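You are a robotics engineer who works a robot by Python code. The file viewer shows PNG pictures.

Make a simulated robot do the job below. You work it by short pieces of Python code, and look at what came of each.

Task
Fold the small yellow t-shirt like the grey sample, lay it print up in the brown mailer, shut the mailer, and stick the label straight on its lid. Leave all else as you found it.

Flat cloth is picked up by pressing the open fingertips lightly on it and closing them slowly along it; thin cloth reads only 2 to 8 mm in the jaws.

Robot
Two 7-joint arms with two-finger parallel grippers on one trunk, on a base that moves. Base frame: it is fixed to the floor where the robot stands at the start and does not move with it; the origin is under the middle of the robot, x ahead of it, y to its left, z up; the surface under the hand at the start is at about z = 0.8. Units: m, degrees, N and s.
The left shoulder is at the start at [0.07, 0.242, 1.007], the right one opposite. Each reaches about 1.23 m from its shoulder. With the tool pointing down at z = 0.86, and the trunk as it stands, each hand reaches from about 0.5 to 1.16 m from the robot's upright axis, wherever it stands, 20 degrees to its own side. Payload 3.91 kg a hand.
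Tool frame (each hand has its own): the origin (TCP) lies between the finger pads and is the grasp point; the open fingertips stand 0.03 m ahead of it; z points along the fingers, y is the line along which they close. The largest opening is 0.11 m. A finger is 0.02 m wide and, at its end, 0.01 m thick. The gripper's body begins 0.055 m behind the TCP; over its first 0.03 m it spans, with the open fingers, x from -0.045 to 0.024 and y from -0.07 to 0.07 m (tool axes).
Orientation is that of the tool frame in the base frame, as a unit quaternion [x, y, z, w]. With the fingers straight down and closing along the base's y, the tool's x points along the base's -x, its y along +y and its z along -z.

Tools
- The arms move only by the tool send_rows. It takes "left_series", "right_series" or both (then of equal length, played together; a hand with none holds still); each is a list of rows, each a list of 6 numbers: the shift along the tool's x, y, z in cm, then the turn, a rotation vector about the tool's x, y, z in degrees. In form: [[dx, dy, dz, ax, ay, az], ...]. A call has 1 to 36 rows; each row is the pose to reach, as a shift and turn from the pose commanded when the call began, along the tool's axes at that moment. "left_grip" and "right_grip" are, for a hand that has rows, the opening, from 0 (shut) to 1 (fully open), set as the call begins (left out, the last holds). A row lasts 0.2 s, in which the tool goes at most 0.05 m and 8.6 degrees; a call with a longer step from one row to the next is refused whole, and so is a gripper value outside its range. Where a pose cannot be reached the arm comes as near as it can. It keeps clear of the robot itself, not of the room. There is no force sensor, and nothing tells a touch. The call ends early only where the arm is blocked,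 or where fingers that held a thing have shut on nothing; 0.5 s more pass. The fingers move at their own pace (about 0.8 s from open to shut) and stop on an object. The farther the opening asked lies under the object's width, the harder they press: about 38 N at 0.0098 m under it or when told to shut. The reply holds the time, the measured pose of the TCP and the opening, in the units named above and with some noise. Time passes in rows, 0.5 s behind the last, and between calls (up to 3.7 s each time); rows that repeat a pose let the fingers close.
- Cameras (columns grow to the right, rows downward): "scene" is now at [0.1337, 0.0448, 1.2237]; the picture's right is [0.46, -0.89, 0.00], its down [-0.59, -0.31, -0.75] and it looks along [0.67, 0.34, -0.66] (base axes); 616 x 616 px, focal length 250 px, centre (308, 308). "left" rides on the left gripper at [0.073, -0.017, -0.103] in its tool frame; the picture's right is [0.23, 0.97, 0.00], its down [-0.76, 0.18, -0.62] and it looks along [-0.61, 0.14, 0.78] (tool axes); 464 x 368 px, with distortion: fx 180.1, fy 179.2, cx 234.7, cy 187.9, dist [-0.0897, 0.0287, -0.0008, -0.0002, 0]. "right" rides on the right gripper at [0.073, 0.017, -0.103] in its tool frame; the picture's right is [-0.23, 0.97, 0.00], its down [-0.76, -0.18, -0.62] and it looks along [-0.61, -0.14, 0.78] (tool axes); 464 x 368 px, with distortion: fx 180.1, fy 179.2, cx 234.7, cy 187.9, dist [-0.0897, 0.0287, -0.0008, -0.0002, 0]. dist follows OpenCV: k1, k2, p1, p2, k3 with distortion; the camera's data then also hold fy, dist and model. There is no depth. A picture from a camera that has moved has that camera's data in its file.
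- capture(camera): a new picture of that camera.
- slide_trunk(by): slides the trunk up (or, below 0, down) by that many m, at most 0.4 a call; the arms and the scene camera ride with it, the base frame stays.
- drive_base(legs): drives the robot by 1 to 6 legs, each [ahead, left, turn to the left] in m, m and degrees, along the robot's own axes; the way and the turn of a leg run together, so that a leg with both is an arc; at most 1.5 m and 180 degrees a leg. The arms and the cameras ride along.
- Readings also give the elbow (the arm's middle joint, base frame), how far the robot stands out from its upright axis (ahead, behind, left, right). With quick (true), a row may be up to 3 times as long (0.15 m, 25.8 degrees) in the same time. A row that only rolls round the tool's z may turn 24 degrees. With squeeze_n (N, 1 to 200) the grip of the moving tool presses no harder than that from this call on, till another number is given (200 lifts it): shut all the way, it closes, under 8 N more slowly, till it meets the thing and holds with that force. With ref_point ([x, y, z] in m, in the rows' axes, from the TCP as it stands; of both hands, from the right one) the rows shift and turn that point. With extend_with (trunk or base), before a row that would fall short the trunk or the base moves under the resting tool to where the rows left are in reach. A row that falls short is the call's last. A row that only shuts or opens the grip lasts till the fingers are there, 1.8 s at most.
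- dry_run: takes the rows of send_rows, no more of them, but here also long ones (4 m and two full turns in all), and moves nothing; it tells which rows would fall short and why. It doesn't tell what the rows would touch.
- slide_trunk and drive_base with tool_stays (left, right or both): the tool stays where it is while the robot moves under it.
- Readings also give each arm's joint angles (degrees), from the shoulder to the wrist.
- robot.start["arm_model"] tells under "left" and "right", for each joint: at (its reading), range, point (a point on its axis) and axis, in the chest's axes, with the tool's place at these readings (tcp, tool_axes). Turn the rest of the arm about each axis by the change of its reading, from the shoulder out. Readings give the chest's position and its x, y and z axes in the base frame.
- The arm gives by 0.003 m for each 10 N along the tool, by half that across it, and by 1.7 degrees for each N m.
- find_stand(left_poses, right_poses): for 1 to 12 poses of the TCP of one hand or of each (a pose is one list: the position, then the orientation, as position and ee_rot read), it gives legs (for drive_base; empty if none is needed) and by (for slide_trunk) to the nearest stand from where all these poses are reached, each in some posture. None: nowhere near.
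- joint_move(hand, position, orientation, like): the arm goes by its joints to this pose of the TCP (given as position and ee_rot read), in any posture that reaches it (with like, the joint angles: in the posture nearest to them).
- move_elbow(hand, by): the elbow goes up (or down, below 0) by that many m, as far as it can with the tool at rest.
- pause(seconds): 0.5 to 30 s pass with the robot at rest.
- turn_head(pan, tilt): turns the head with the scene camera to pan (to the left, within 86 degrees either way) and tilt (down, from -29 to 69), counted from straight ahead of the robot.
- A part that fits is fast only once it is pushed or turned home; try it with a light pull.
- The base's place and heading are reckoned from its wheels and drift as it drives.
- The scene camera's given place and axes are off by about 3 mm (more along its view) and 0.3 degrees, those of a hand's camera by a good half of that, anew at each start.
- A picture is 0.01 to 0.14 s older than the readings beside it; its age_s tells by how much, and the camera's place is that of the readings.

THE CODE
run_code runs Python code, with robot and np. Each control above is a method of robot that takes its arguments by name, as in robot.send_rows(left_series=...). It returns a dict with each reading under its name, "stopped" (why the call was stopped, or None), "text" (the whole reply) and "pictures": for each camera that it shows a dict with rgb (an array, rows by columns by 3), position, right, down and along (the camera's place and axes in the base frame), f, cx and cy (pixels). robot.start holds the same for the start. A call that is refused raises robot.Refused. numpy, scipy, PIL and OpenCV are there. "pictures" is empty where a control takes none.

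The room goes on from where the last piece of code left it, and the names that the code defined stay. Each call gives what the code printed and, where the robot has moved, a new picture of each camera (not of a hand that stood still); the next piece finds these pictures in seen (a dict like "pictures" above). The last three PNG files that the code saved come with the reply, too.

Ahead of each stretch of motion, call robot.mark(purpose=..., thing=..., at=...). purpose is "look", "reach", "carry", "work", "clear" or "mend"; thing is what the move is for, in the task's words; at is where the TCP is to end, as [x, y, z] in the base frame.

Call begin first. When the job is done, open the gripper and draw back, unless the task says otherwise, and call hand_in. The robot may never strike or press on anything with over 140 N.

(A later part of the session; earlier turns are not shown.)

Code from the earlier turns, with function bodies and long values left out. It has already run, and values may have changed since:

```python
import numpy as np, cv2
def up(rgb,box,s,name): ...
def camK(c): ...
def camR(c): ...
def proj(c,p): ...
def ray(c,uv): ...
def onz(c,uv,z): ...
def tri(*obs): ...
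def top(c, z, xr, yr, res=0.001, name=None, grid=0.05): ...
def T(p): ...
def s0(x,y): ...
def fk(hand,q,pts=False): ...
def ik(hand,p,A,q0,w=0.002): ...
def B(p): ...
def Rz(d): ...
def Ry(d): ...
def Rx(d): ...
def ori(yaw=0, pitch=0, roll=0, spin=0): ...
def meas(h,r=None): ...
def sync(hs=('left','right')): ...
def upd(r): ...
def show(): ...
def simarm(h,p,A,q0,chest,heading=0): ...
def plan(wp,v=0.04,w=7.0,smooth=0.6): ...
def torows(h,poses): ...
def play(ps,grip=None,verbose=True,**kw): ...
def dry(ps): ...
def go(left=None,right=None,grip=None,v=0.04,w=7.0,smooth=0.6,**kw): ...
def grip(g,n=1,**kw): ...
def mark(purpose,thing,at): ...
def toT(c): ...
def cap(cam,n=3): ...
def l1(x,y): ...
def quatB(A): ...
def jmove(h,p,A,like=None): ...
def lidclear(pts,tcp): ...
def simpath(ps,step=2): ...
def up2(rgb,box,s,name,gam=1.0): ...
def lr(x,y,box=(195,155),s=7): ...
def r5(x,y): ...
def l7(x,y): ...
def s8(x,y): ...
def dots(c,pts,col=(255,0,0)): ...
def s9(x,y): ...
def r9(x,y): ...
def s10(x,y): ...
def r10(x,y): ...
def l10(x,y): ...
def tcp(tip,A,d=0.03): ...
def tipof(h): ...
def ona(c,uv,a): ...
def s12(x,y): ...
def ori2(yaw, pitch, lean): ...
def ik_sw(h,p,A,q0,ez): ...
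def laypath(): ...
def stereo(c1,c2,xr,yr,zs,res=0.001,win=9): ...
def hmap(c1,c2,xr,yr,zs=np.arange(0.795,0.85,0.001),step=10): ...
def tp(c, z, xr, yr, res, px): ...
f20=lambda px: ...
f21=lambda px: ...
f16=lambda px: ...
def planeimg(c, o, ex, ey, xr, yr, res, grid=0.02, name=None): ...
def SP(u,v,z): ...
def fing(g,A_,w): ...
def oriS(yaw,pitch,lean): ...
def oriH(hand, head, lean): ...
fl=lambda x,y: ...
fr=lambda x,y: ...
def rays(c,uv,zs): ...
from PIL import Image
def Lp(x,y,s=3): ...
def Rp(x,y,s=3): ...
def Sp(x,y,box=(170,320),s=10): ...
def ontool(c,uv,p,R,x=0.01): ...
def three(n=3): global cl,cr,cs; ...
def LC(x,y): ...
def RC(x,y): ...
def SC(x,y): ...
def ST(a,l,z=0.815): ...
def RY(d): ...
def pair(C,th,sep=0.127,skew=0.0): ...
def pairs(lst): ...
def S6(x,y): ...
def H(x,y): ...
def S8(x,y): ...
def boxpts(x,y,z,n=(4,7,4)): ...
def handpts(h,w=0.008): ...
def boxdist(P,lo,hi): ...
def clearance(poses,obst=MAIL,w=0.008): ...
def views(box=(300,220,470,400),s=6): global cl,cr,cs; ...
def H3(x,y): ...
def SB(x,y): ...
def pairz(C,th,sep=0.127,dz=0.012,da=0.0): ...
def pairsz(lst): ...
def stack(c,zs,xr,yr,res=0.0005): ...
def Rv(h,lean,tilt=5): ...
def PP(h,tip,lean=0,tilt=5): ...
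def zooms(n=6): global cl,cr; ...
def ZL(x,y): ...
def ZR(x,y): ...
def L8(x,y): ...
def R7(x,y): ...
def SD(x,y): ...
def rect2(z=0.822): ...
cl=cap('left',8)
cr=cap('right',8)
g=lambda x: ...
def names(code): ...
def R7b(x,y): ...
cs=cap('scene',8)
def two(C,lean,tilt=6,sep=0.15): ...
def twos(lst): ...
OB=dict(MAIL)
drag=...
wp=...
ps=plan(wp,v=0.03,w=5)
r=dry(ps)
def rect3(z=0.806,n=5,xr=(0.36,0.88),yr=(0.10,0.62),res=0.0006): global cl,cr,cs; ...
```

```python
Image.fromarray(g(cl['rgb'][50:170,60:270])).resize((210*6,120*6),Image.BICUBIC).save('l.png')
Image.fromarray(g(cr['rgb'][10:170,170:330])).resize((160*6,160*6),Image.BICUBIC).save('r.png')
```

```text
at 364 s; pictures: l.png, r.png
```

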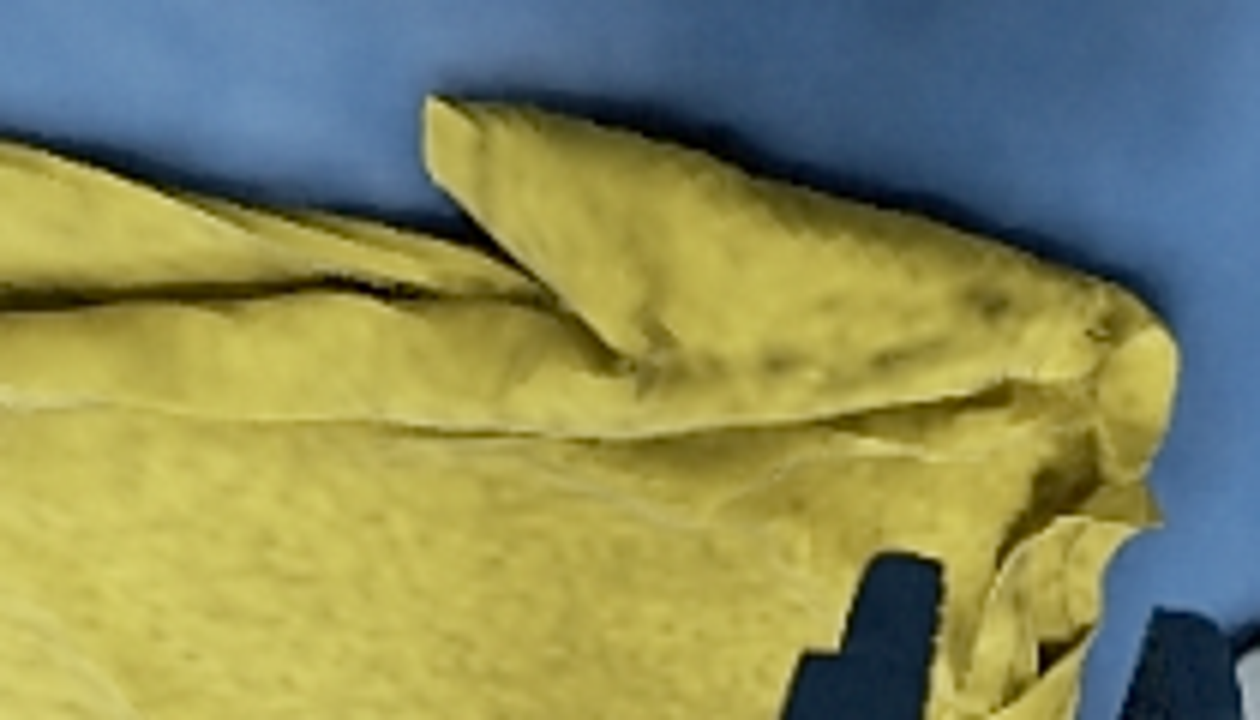

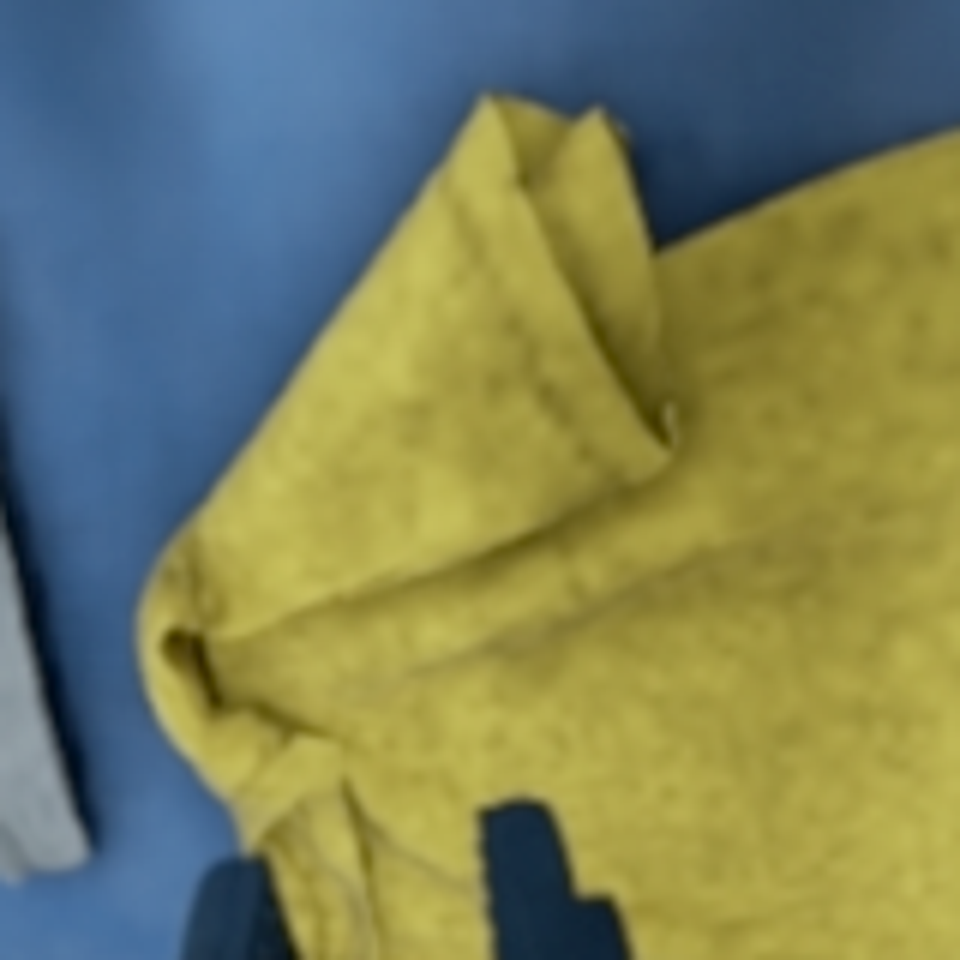

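```python
cl_hi,cr_hi=cl,cr
mark('mend','t-shirt sleeves (spread them out)',PP('left',(0.62,0.489,0.803),5,4)[0])
wp={'left':[PP('left',(0.635,0.49,0.89),8,6),PP('left',(0.620,0.489,0.84),3,3)],'right':[PP('right',(0.668,0.248,0.89),8,4),PP('right',(0.667,0.244,0.842),3,2)]}
ps=plan(wp,v=0.028,w=5); r=dry(ps); print(r['text'][:60]); clearance(ps,OB); simpath(ps)
play(ps,grip={'left':0.31,'right':0.31})
zooms()
```

```text
dry: 8 rows; every row is in reach
every row is in reach
left {'lid': (0.333, 'body'), 'front': (0.403, 'body'), 'lwall': (0.395, 'body'), 'rwall': (0.681, 'body'), 'disp': (0.062, 'fingers')}
right {'lid': (0.056, 'cam'), 'front': (0.185, 'cam'), 'lwall': (0.11, 'cam'), 'rwall': (0.38, 'cam'), 'disp': (0.283, 'body')}
left q [ 60.  56. -65.  93.  75. -87. -57.] elbow [0.17 0.74 1.06] lid clear 0.321 ik err 0.0 lmax 0.75
right q [ 81.   6. -92.  71.  81. -81. -25.] elbow [ 0.41 -0.2   1.12] lid clear 0.051 ik err 0.0 lmax 0.24
t 365.8 stopped None base [-0.2095, 0.0146, 14.1] chest [-0.1859  0.0714  1.2013]
left [0.6181 0.4895 0.8699] z [ 0.05 -0.05 -1.  ] y [ 1.   -0.    0.05] w 0.0343 elbow [0.163  0.7447 1.063 ] q [61.6, 57.1, -64.8, 94.6, 75.4, -87.5, -56.2] err mm [-0.3 -1.1 -0. ]
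right [0.6658 0.2424 0.8718] z [ 0.05  0.04 -1.  ] y [-1.   -0.   -0.05] w 0.0343 elbow [ 0.4064 -0.2054  1.123 ] q [81.7, 7.0, -92.0, 72.2, 80.8, -81.2, -24.2] err mm [ 0.4 -0.5 -0.1]
at 366 s; pictures: scene, right, left, l.png, r.png
```

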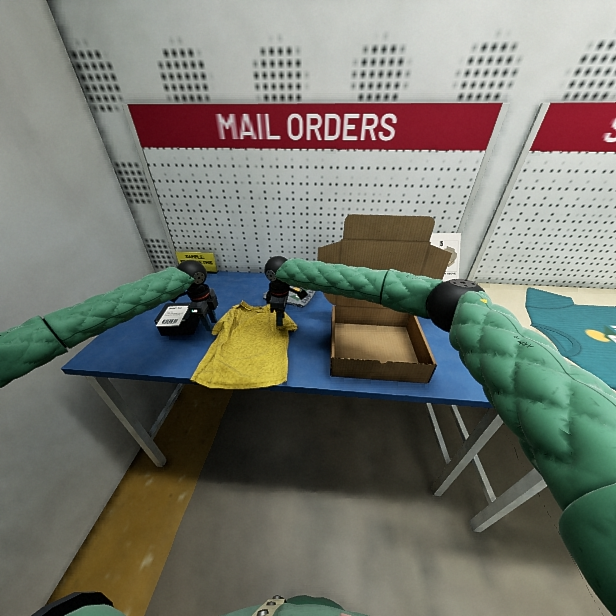

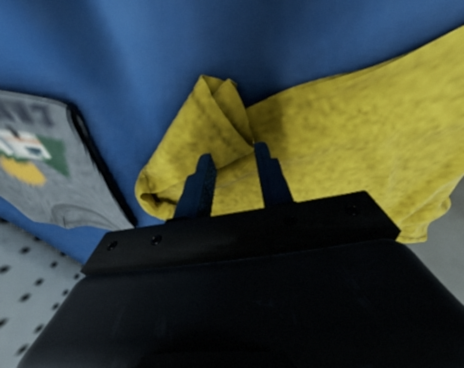

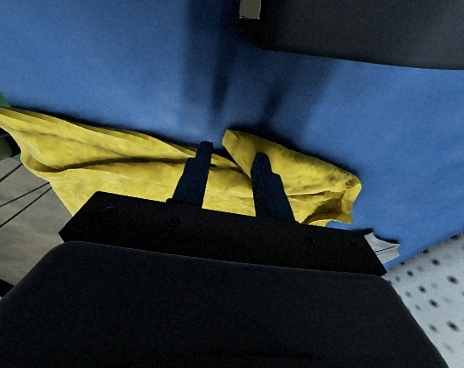

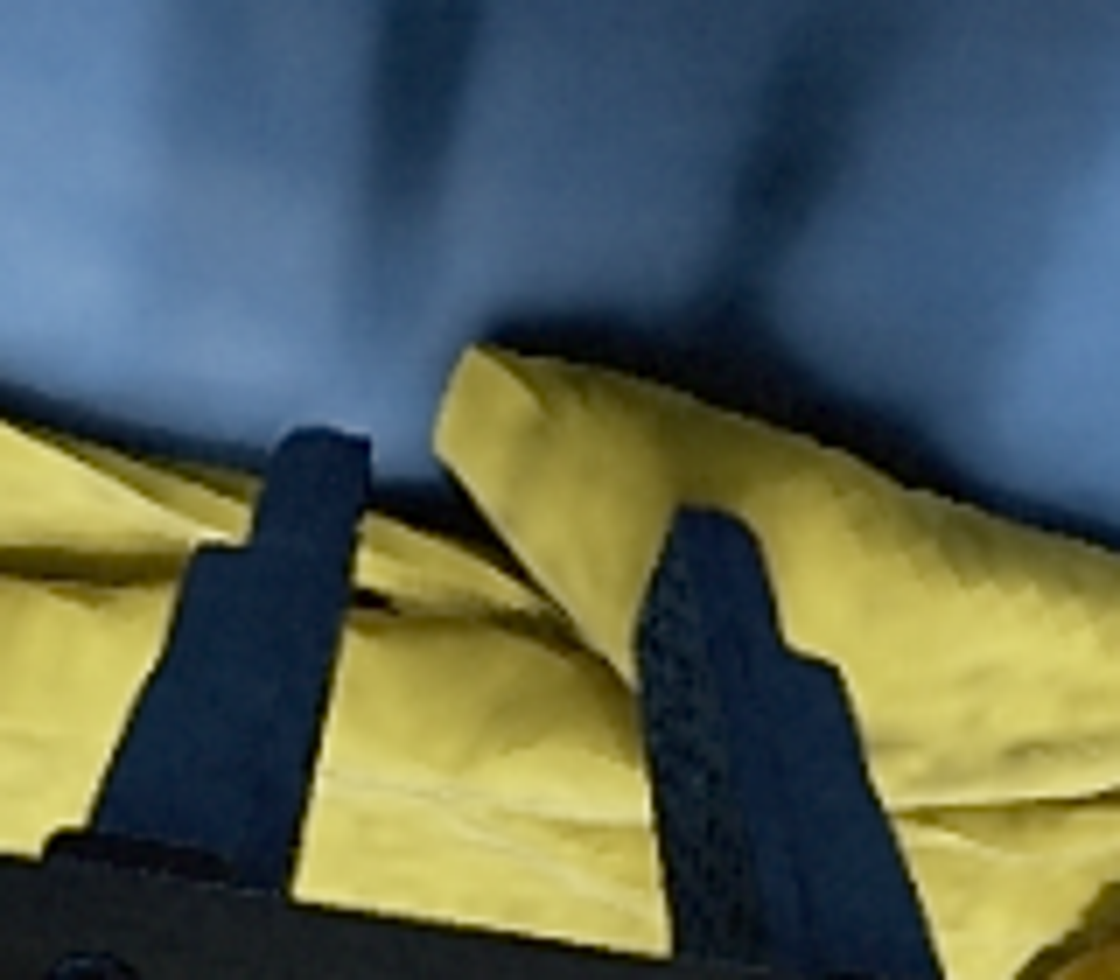

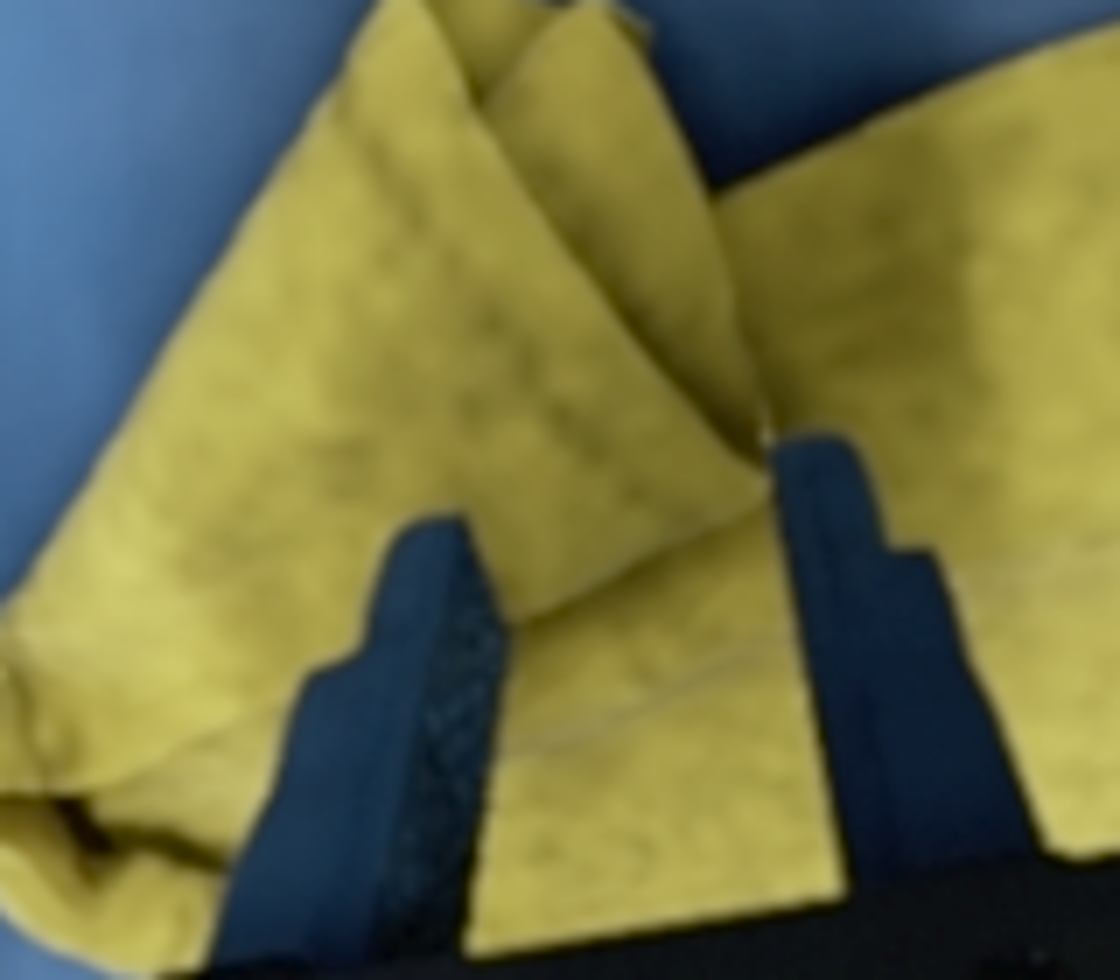

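```python
def A6(x,y): return (60+(x+.5)/6-.5,50+(y+.5)/6-.5)
def B6(x,y): return (170+(x+.5)/6-.5,10+(y+.5)/6-.5)
print('L fold corner',tri((cl,ZL(472,345)),(cl_hi,A6(430,96))))
print('L underarm corner',tri((cl,ZL(433,447)),(cl_hi,A6(428,172))))
print('R top corner',tri((cr,ZR(772,480)),(cr_hi,B6(672,455))))
print('R inner',tri((cr,ZR(482,108)),(cr_hi,B6(522,183))))
print('R body edge',tri((cr,ZR(712,195)),(cr_hi,B6(655,255))))
```

```text
L fold corner (array([0.61048508, 0.49736096, 0.80537074]), [0.00021775206389220477, 0.00021775206389200452])
L underarm corner (array([0.60801675, 0.4828352 , 0.80802409]), [0.0005323495353255828, 0.0005323495353257918])
R top corner (array([0.65119121, 0.25418985, 0.81071482]), [0.00013188105525054324, 0.00013188105525039433])
R inner (array([0.67614826, 0.19628398, 0.81547153]), [0.0005369452871427143, 0.0005369452871429347])
R body edge (array([0.65222293, 0.21472322, 0.8063392 ]), [0.0002220217102074974, 0.0002220217102076082])
at 366 s; pictures: none, as the robot has not moved
```

```python
go(left=[PP('left',(0.619,0.488,0.82),0,1),PP('left',(0.619,0.488,0.8016),0,1)],right=[PP('right',(0.662,0.2445,0.823),0,1),PP('right',(0.662,0.2445,0.806),0,1)],v=0.012,verbose=False)
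go(left=[PP('left',(0.627,0.488,0.8016),0,1)],right=[PP('right',(0.672,0.2445,0.8058),0,1)],grip={'left':0,'right':0},v=0.0018,smooth=0,verbose=False)
go(left=[PP('left',(0.645,0.497,0.865),5,3)],right=[PP('right',(0.69,0.232,0.87),5,0)],v=0.018)
views((170,260,320,400),6)
```

```text
t 370.9 stopped None base [-0.2095, 0.0146, 14.1] chest [-0.1857  0.0716  1.2025]
left [0.6421 0.4984 0.894 ] z [ 0.09 -0.05 -0.99] y [1.   0.   0.09] w 0.003 elbow [0.1727 0.7381 1.067 ] q [62.8, 56.0, -63.1, 92.1, 74.8, -88.0, -58.0] err mm [-0.3 -0.2 -0.8]
right [0.688  0.2311 0.8997] z [ 0.09  0.   -1.  ] y [-1.    0.   -0.09] w 0.0026 elbow [ 0.4086 -0.2049  1.141 ] q [83.5, 7.0, -91.6, 70.9, 79.6, -82.9, -25.3] err mm [ 0.7 -0.9 -0.2]
at 371 s; pictures: scene, right, left, l.png, r.png, s.png
```

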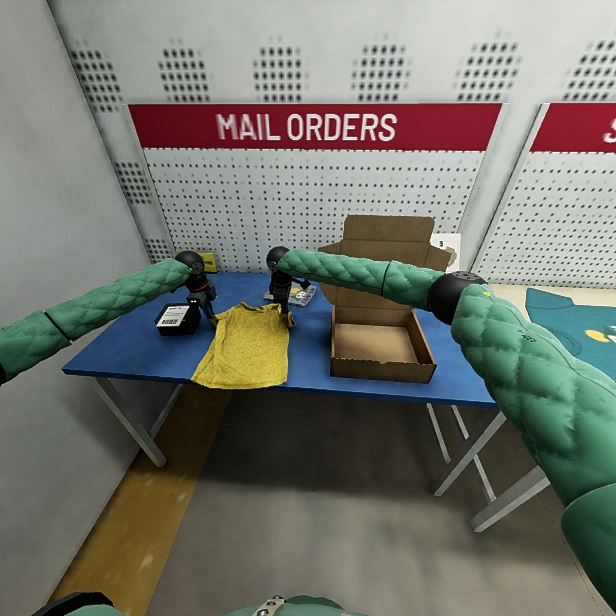

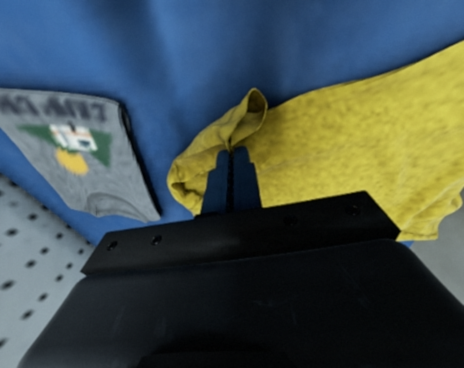

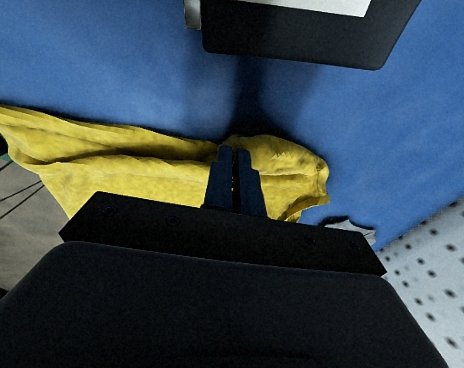

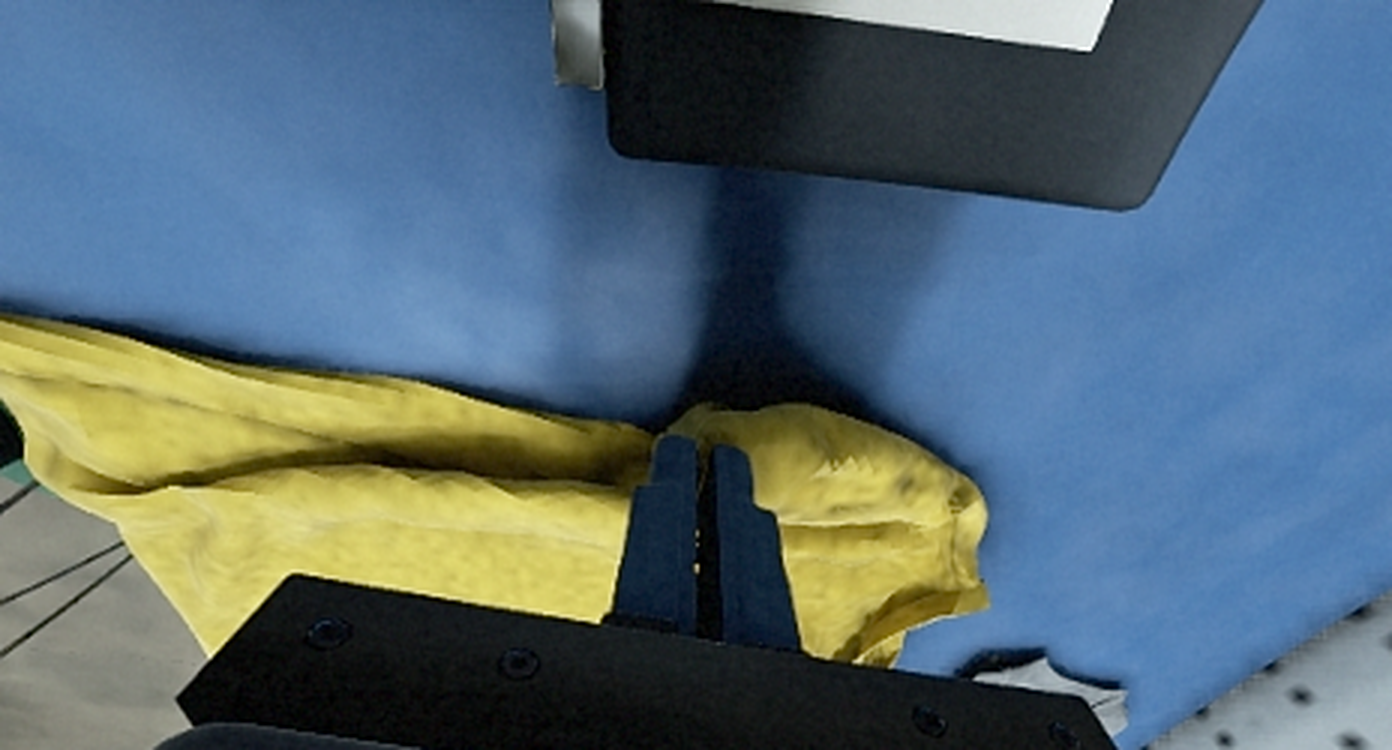

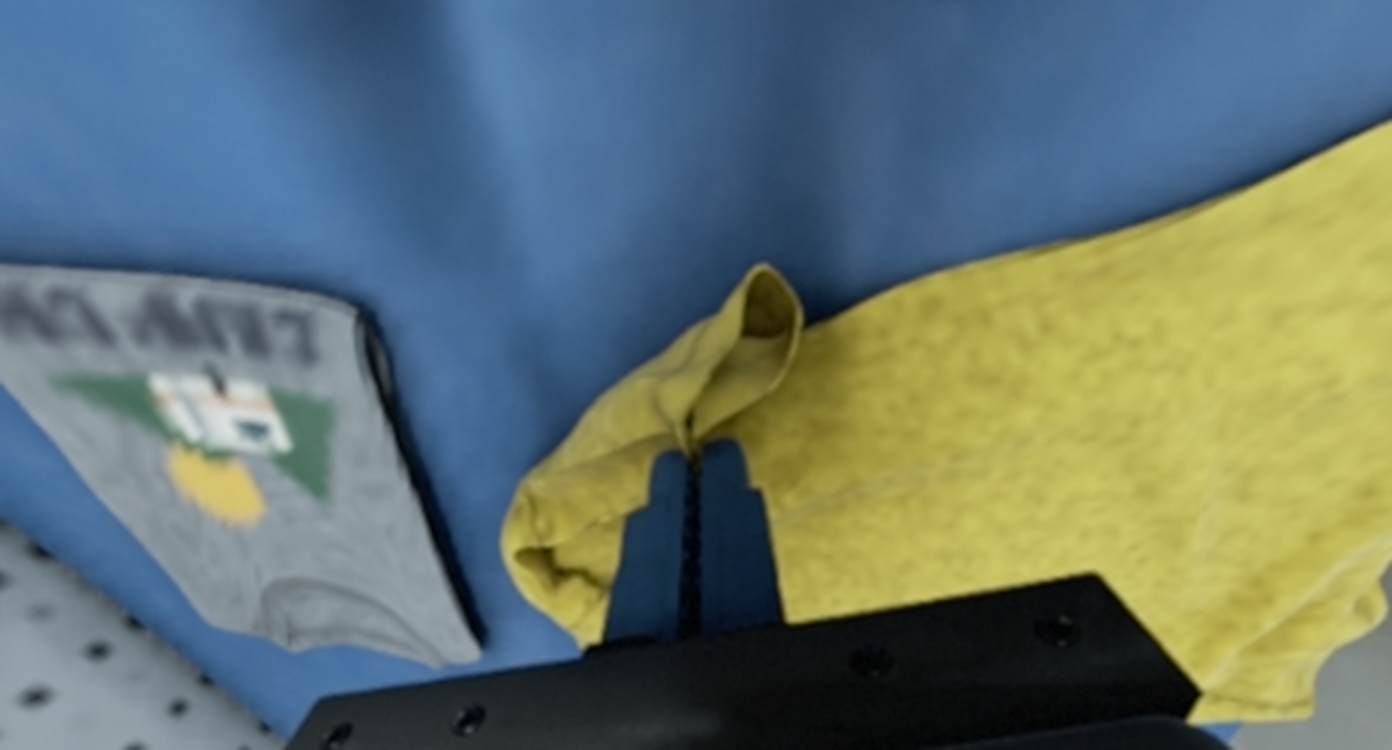

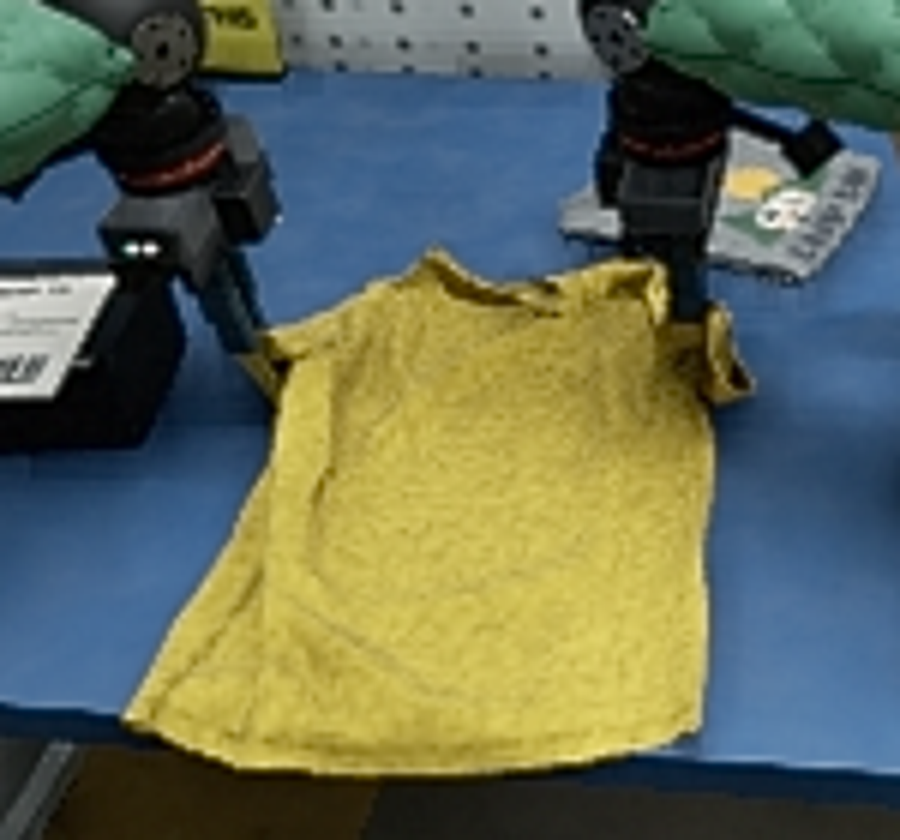

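```python
show()
```

```text
t 370.9 stopped None base [-0.2095, 0.0146, 14.1] chest [-0.1857  0.0716  1.2025]
left [0.6421 0.4984 0.894 ] z [ 0.09 -0.05 -0.99] y [1.   0.   0.09] w 0.003 elbow [0.1727 0.7381 1.067 ] q [62.8, 56.0, -63.1, 92.1, 74.8, -88.0, -58.0] err mm [-0.3 -0.2 -0.8]
right [0.688  0.2311 0.8997] z [ 0.09  0.   -1.  ] y [-1.    0.   -0.09] w 0.0026 elbow [ 0.4086 -0.2049  1.141 ] q [83.5, 7.0, -91.6, 70.9, 79.6, -82.9, -25.3] err mm [ 0.7 -0.9 -0.2]
at 371 s; pictures: none, as the robot has not moved
```

```python
views((230,200,430,400),5)
```

```text
at 371 s; pictures: l.png, r.png, s.png
```

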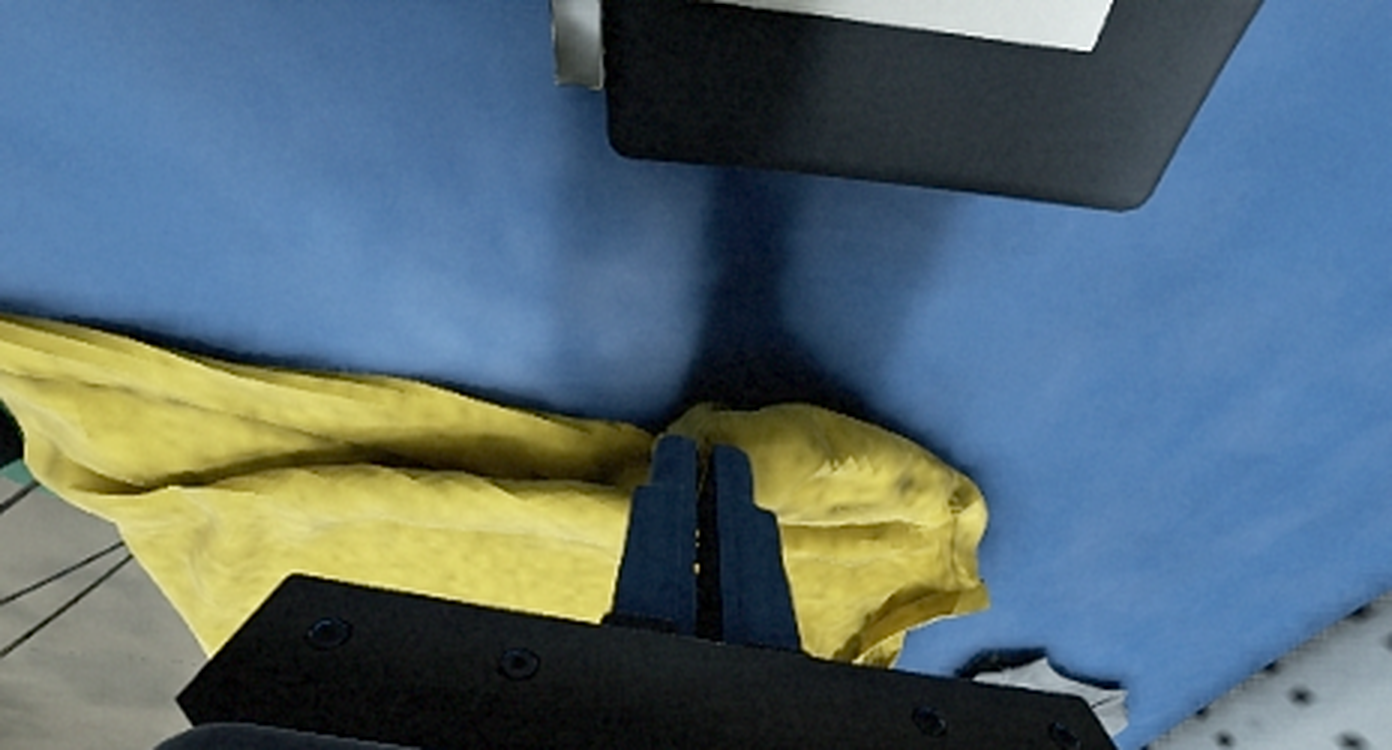

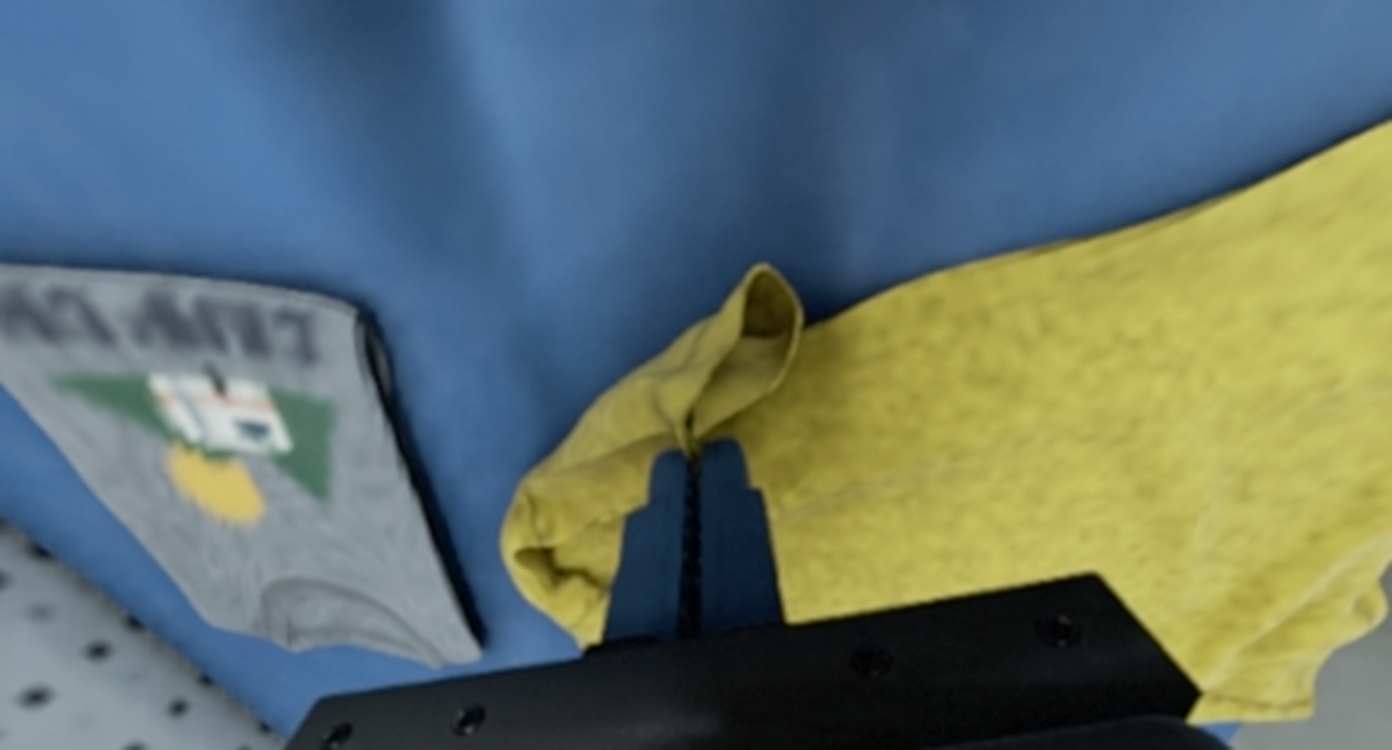

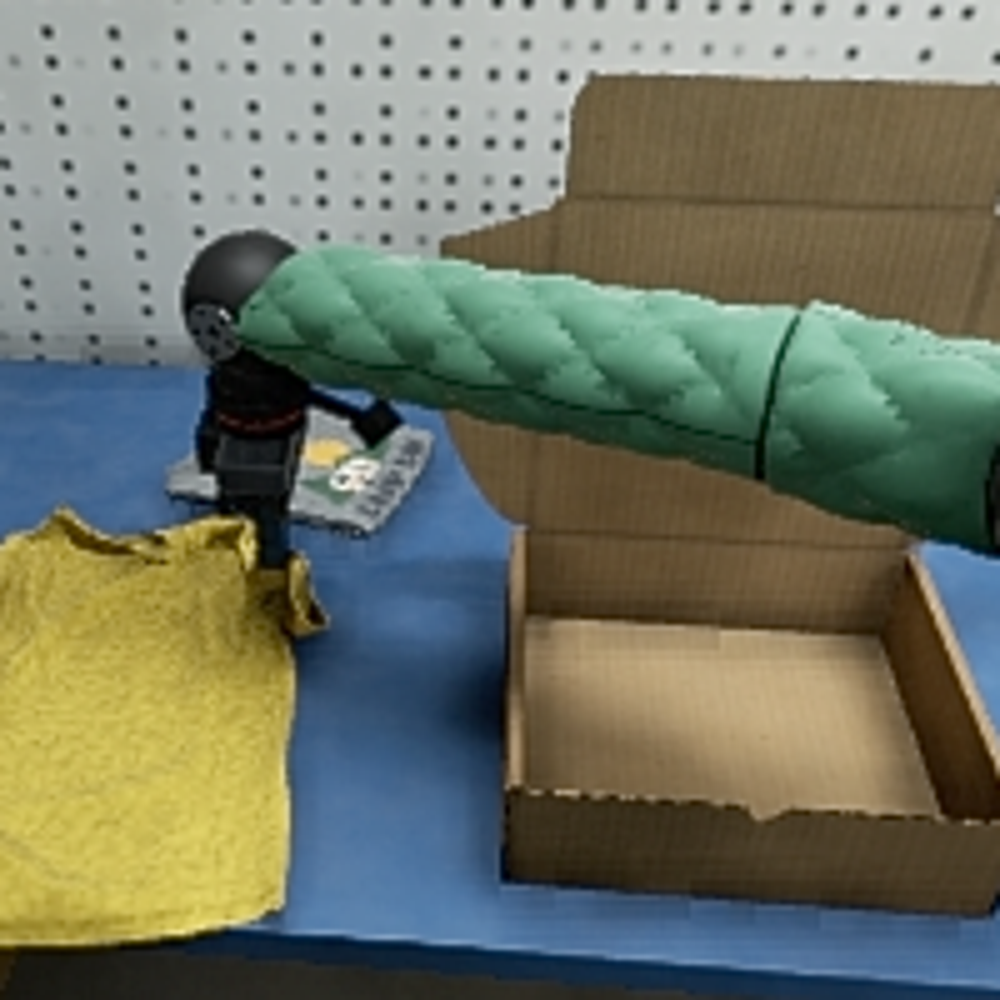

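```python
cs=cap('scene',6); up2(cs['rgb'],(130,240,330,420),6,'s.png',0.8)
Image.fromarray(cs['rgb']).resize((1232,1232),Image.LANCZOS).save('f.png')
top(cs,0.804,(0.36,0.92),(0.05,0.70),0.0006,'t.png',0.05); None
```

```text
at 371 s; pictures: s.png, f.png, t.png
```

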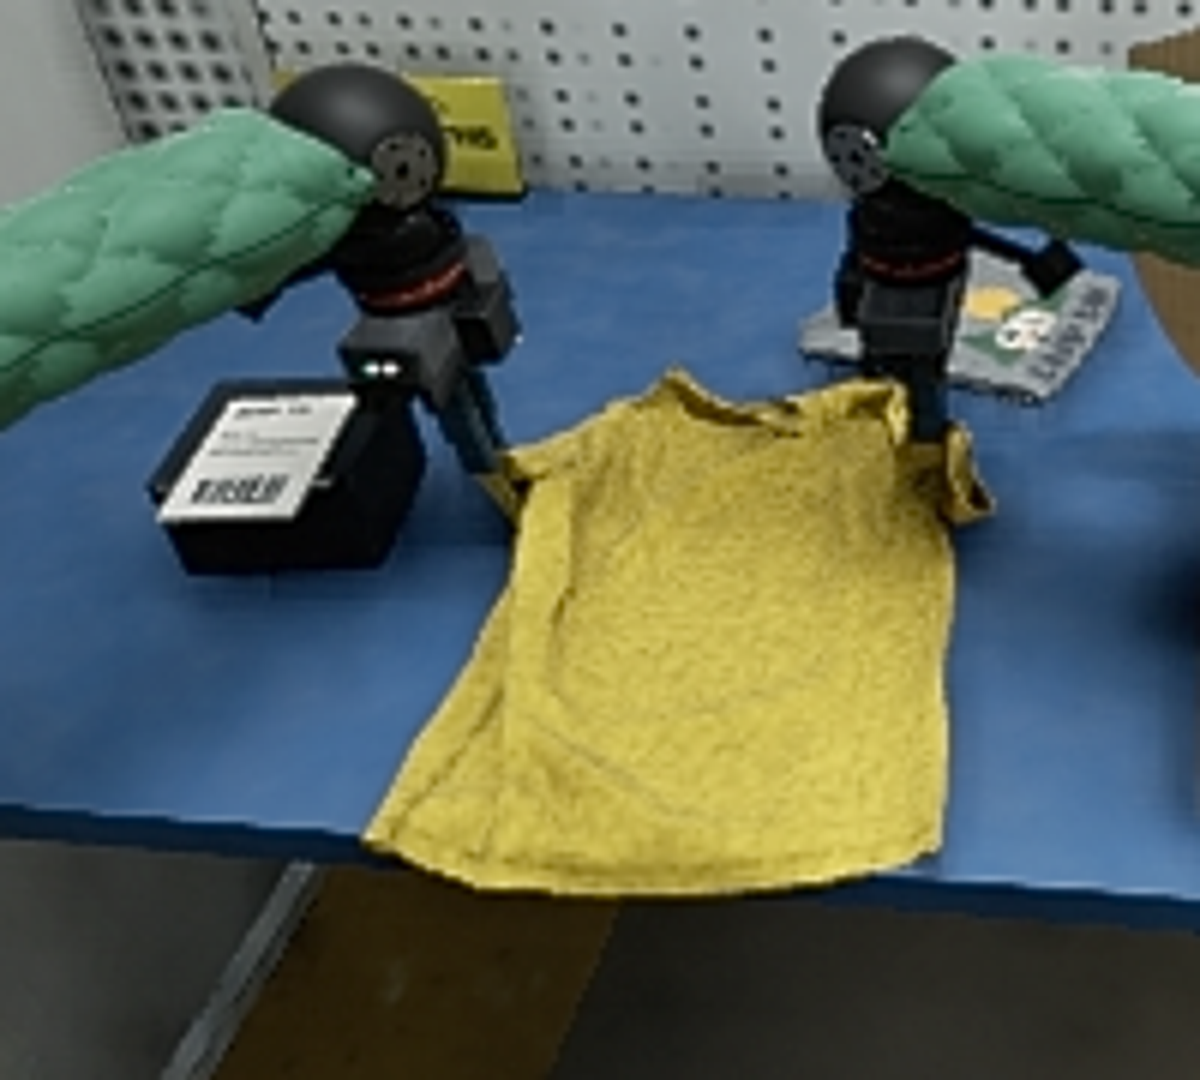

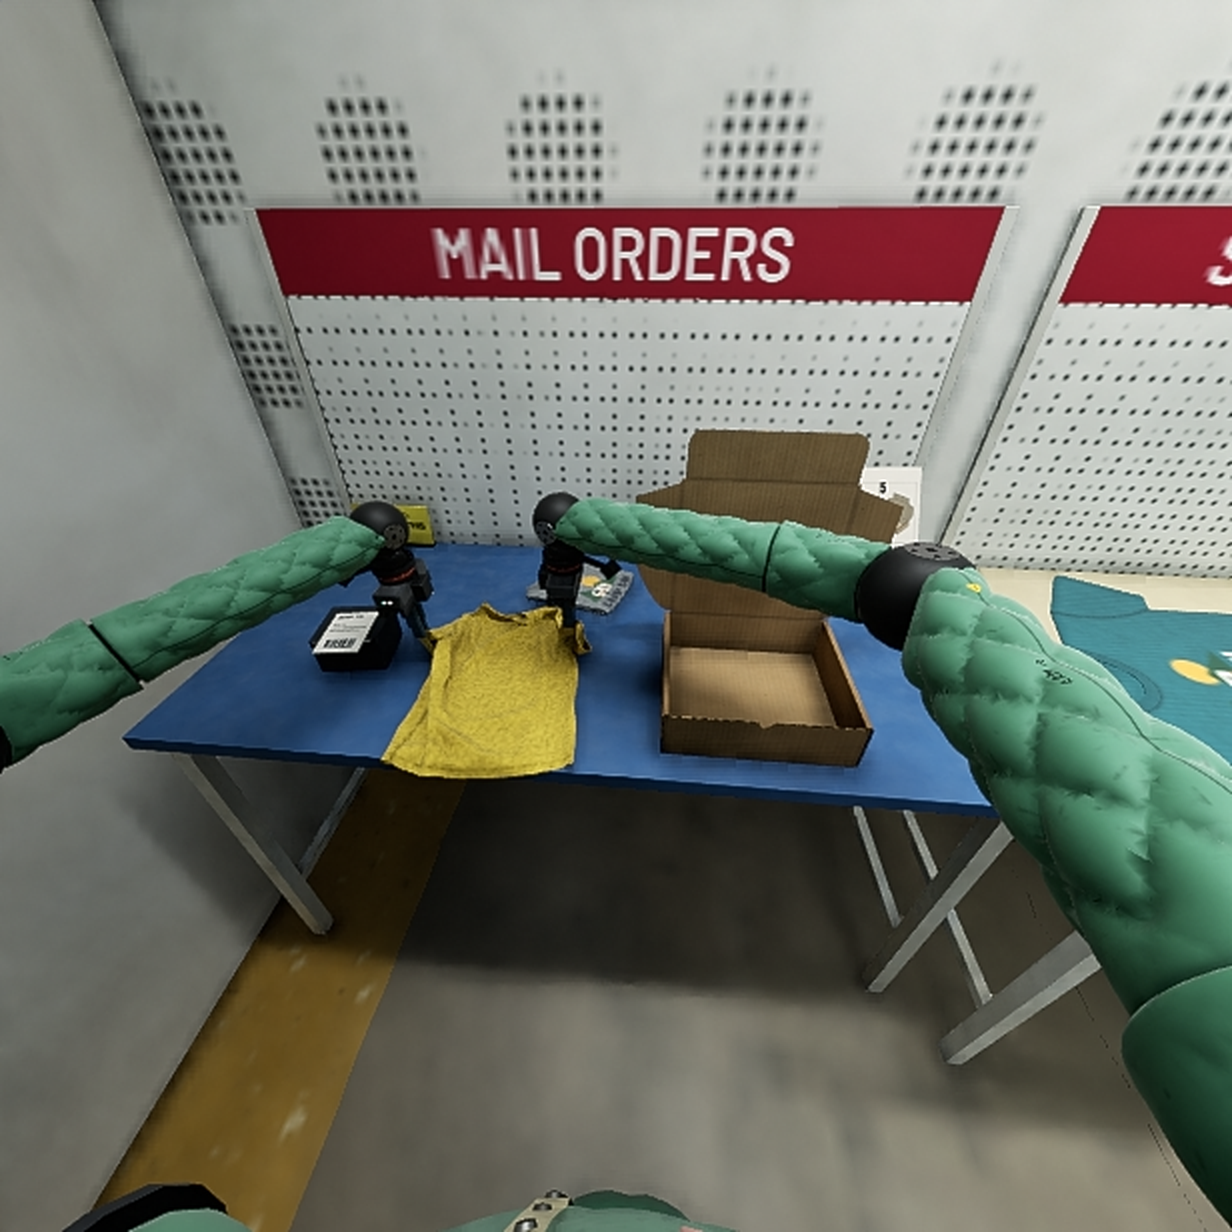

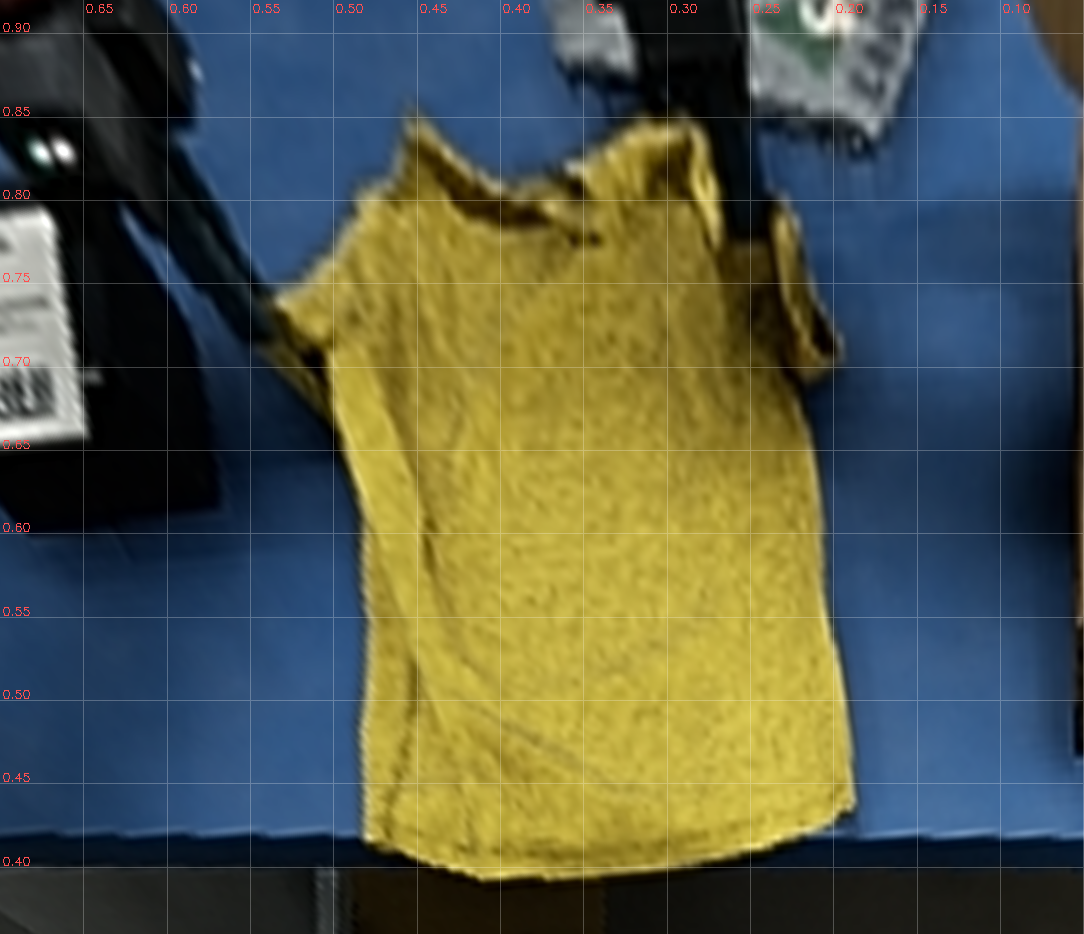

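```python
ps=plan({'left':[PP('left',(0.635,0.522,0.905),5,0)],'right':[PP('right',(0.70,0.165,0.885),12,-10)]},0.015,5,0.6)
clearance(ps,obst=OB); r=dry(ps); print(r['text'][:400])
ps2=plan({'left':[PP('left',(0.635,0.522,0.905),5,0),PP('left',(0.62,0.535,0.812),5,0)],'right':[PP('right',(0.70,0.165,0.885),12,-10),PP('right',(0.70,0.125,0.812),18,-20)]},0.015,5,0.6)
clearance(ps2,obst=OB); r=dry(ps2); print(r['text'][:400])
print(OB)
```

```text
left {'lid': (0.34, 'body'), 'front': (0.419, 'body'), 'lwall': (0.407, 'body'), 'rwall': (0.692, 'body'), 'disp': (0.041, 'fingers')}
right {'lid': (0.023, 'body2'), 'front': (0.19, 'body'), 'lwall': (0.1, 'fingers'), 'rwall': (0.343, 'cam'), 'disp': (0.299, 'body')}
dry: 7 rows; every row is in reach
every row is in reach
left {'lid': (0.34, 'body'), 'front': (0.419, 'body'), 'lwall': (0.407, 'body'), 'rwall': (0.692, 'body'), 'disp': (0.014, 'body')}
right {'lid': (0.005, 'body2'), 'front': (0.153, 'cam'), 'lwall': (0.053, 'cam'), 'rwall': (0.31, 'cam'), 'disp': (0.299, 'body')}
dry: 13 rows; every row is in reach
every row is in reach
{'lid': ((0.722, -0.305, 0.8), (0.735, 0.118, 1.222)), 'front': ((0.459, -0.245, 0.8), (0.468, 0.055, 0.888)), 'lwall': ((0.464, 0.04, 0.8), (0.73, 0.055, 0.888)), 'rwall': ((0.464, -0.246, 0.8), (0.73, -0.232, 0.888)), 'disp': ((0.565, 0.565, 0.8), (0.72, 0.7, 0.88))}
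at 371 s; pictures: scene
```

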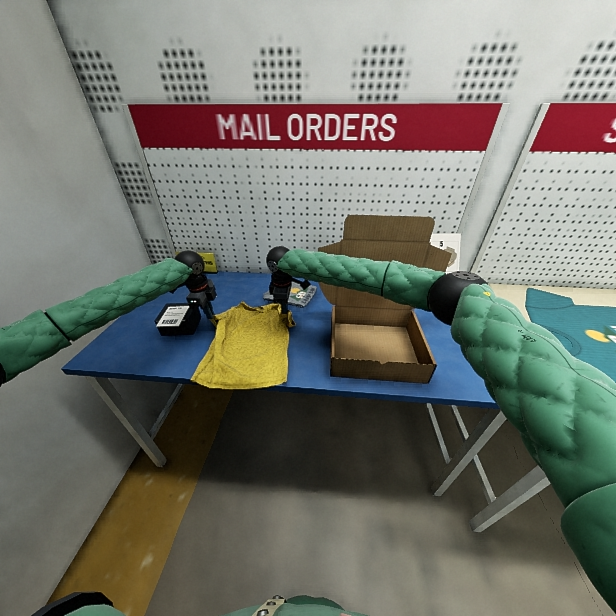

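```python
mark('work','yellow t-shirt',(0.695,0.17,0.915))
go(left=[PP('left',(0.64,0.525,0.905),5,0)],right=[PP('right',(0.70,0.168,0.885),14,-12)],v=0.018,w=5)
def look(box=(130,240,330,420)):
    global cl,cr,cs
    cl=cap('left',3); cr=cap('right',3); cs=cap('scene',5)
    g=lambda x:(255*(x/255.)**0.75).clip(0,255).astype(np.uint8)
    Image.fromarray(g(cl['rgb'][:250])).resize((464*3,250*3),Image.LANCZOS).save('l.png')
    Image.fromarray(g(cr['rgb'][:250])).resize((464*3,250*3),Image.LANCZOS).save('r.png')
    up2(cs['rgb'],box,6,'s.png',0.8)
look()
```

```text
t 372.6 stopped None base [-0.2095, 0.0146, 14.1] chest [-0.186   0.0712  1.2016]
left [0.6368 0.5249 0.9344] z [ 0.09 -0.   -1.  ] y [ 1.   -0.    0.09] w 0.003 elbow [0.1654 0.7503 1.09  ] q [66.1, 58.1, -63.8, 93.1, 74.9, -91.3, -58.6] err mm [-0.6 -0.1 -0.5]
right [0.6936 0.1735 0.9137] z [ 0.24 -0.21 -0.95] y [-0.97 -0.   -0.24] w 0.0026 elbow [ 0.4091 -0.2318  1.178 ] q [87.9, 9.7, -97.8, 76.6, 71.9, -87.1, -19.8] err mm [ 0.7 -0.8  0.2]
at 373 s; pictures: scene, right, left, l.png, r.png, s.png
```

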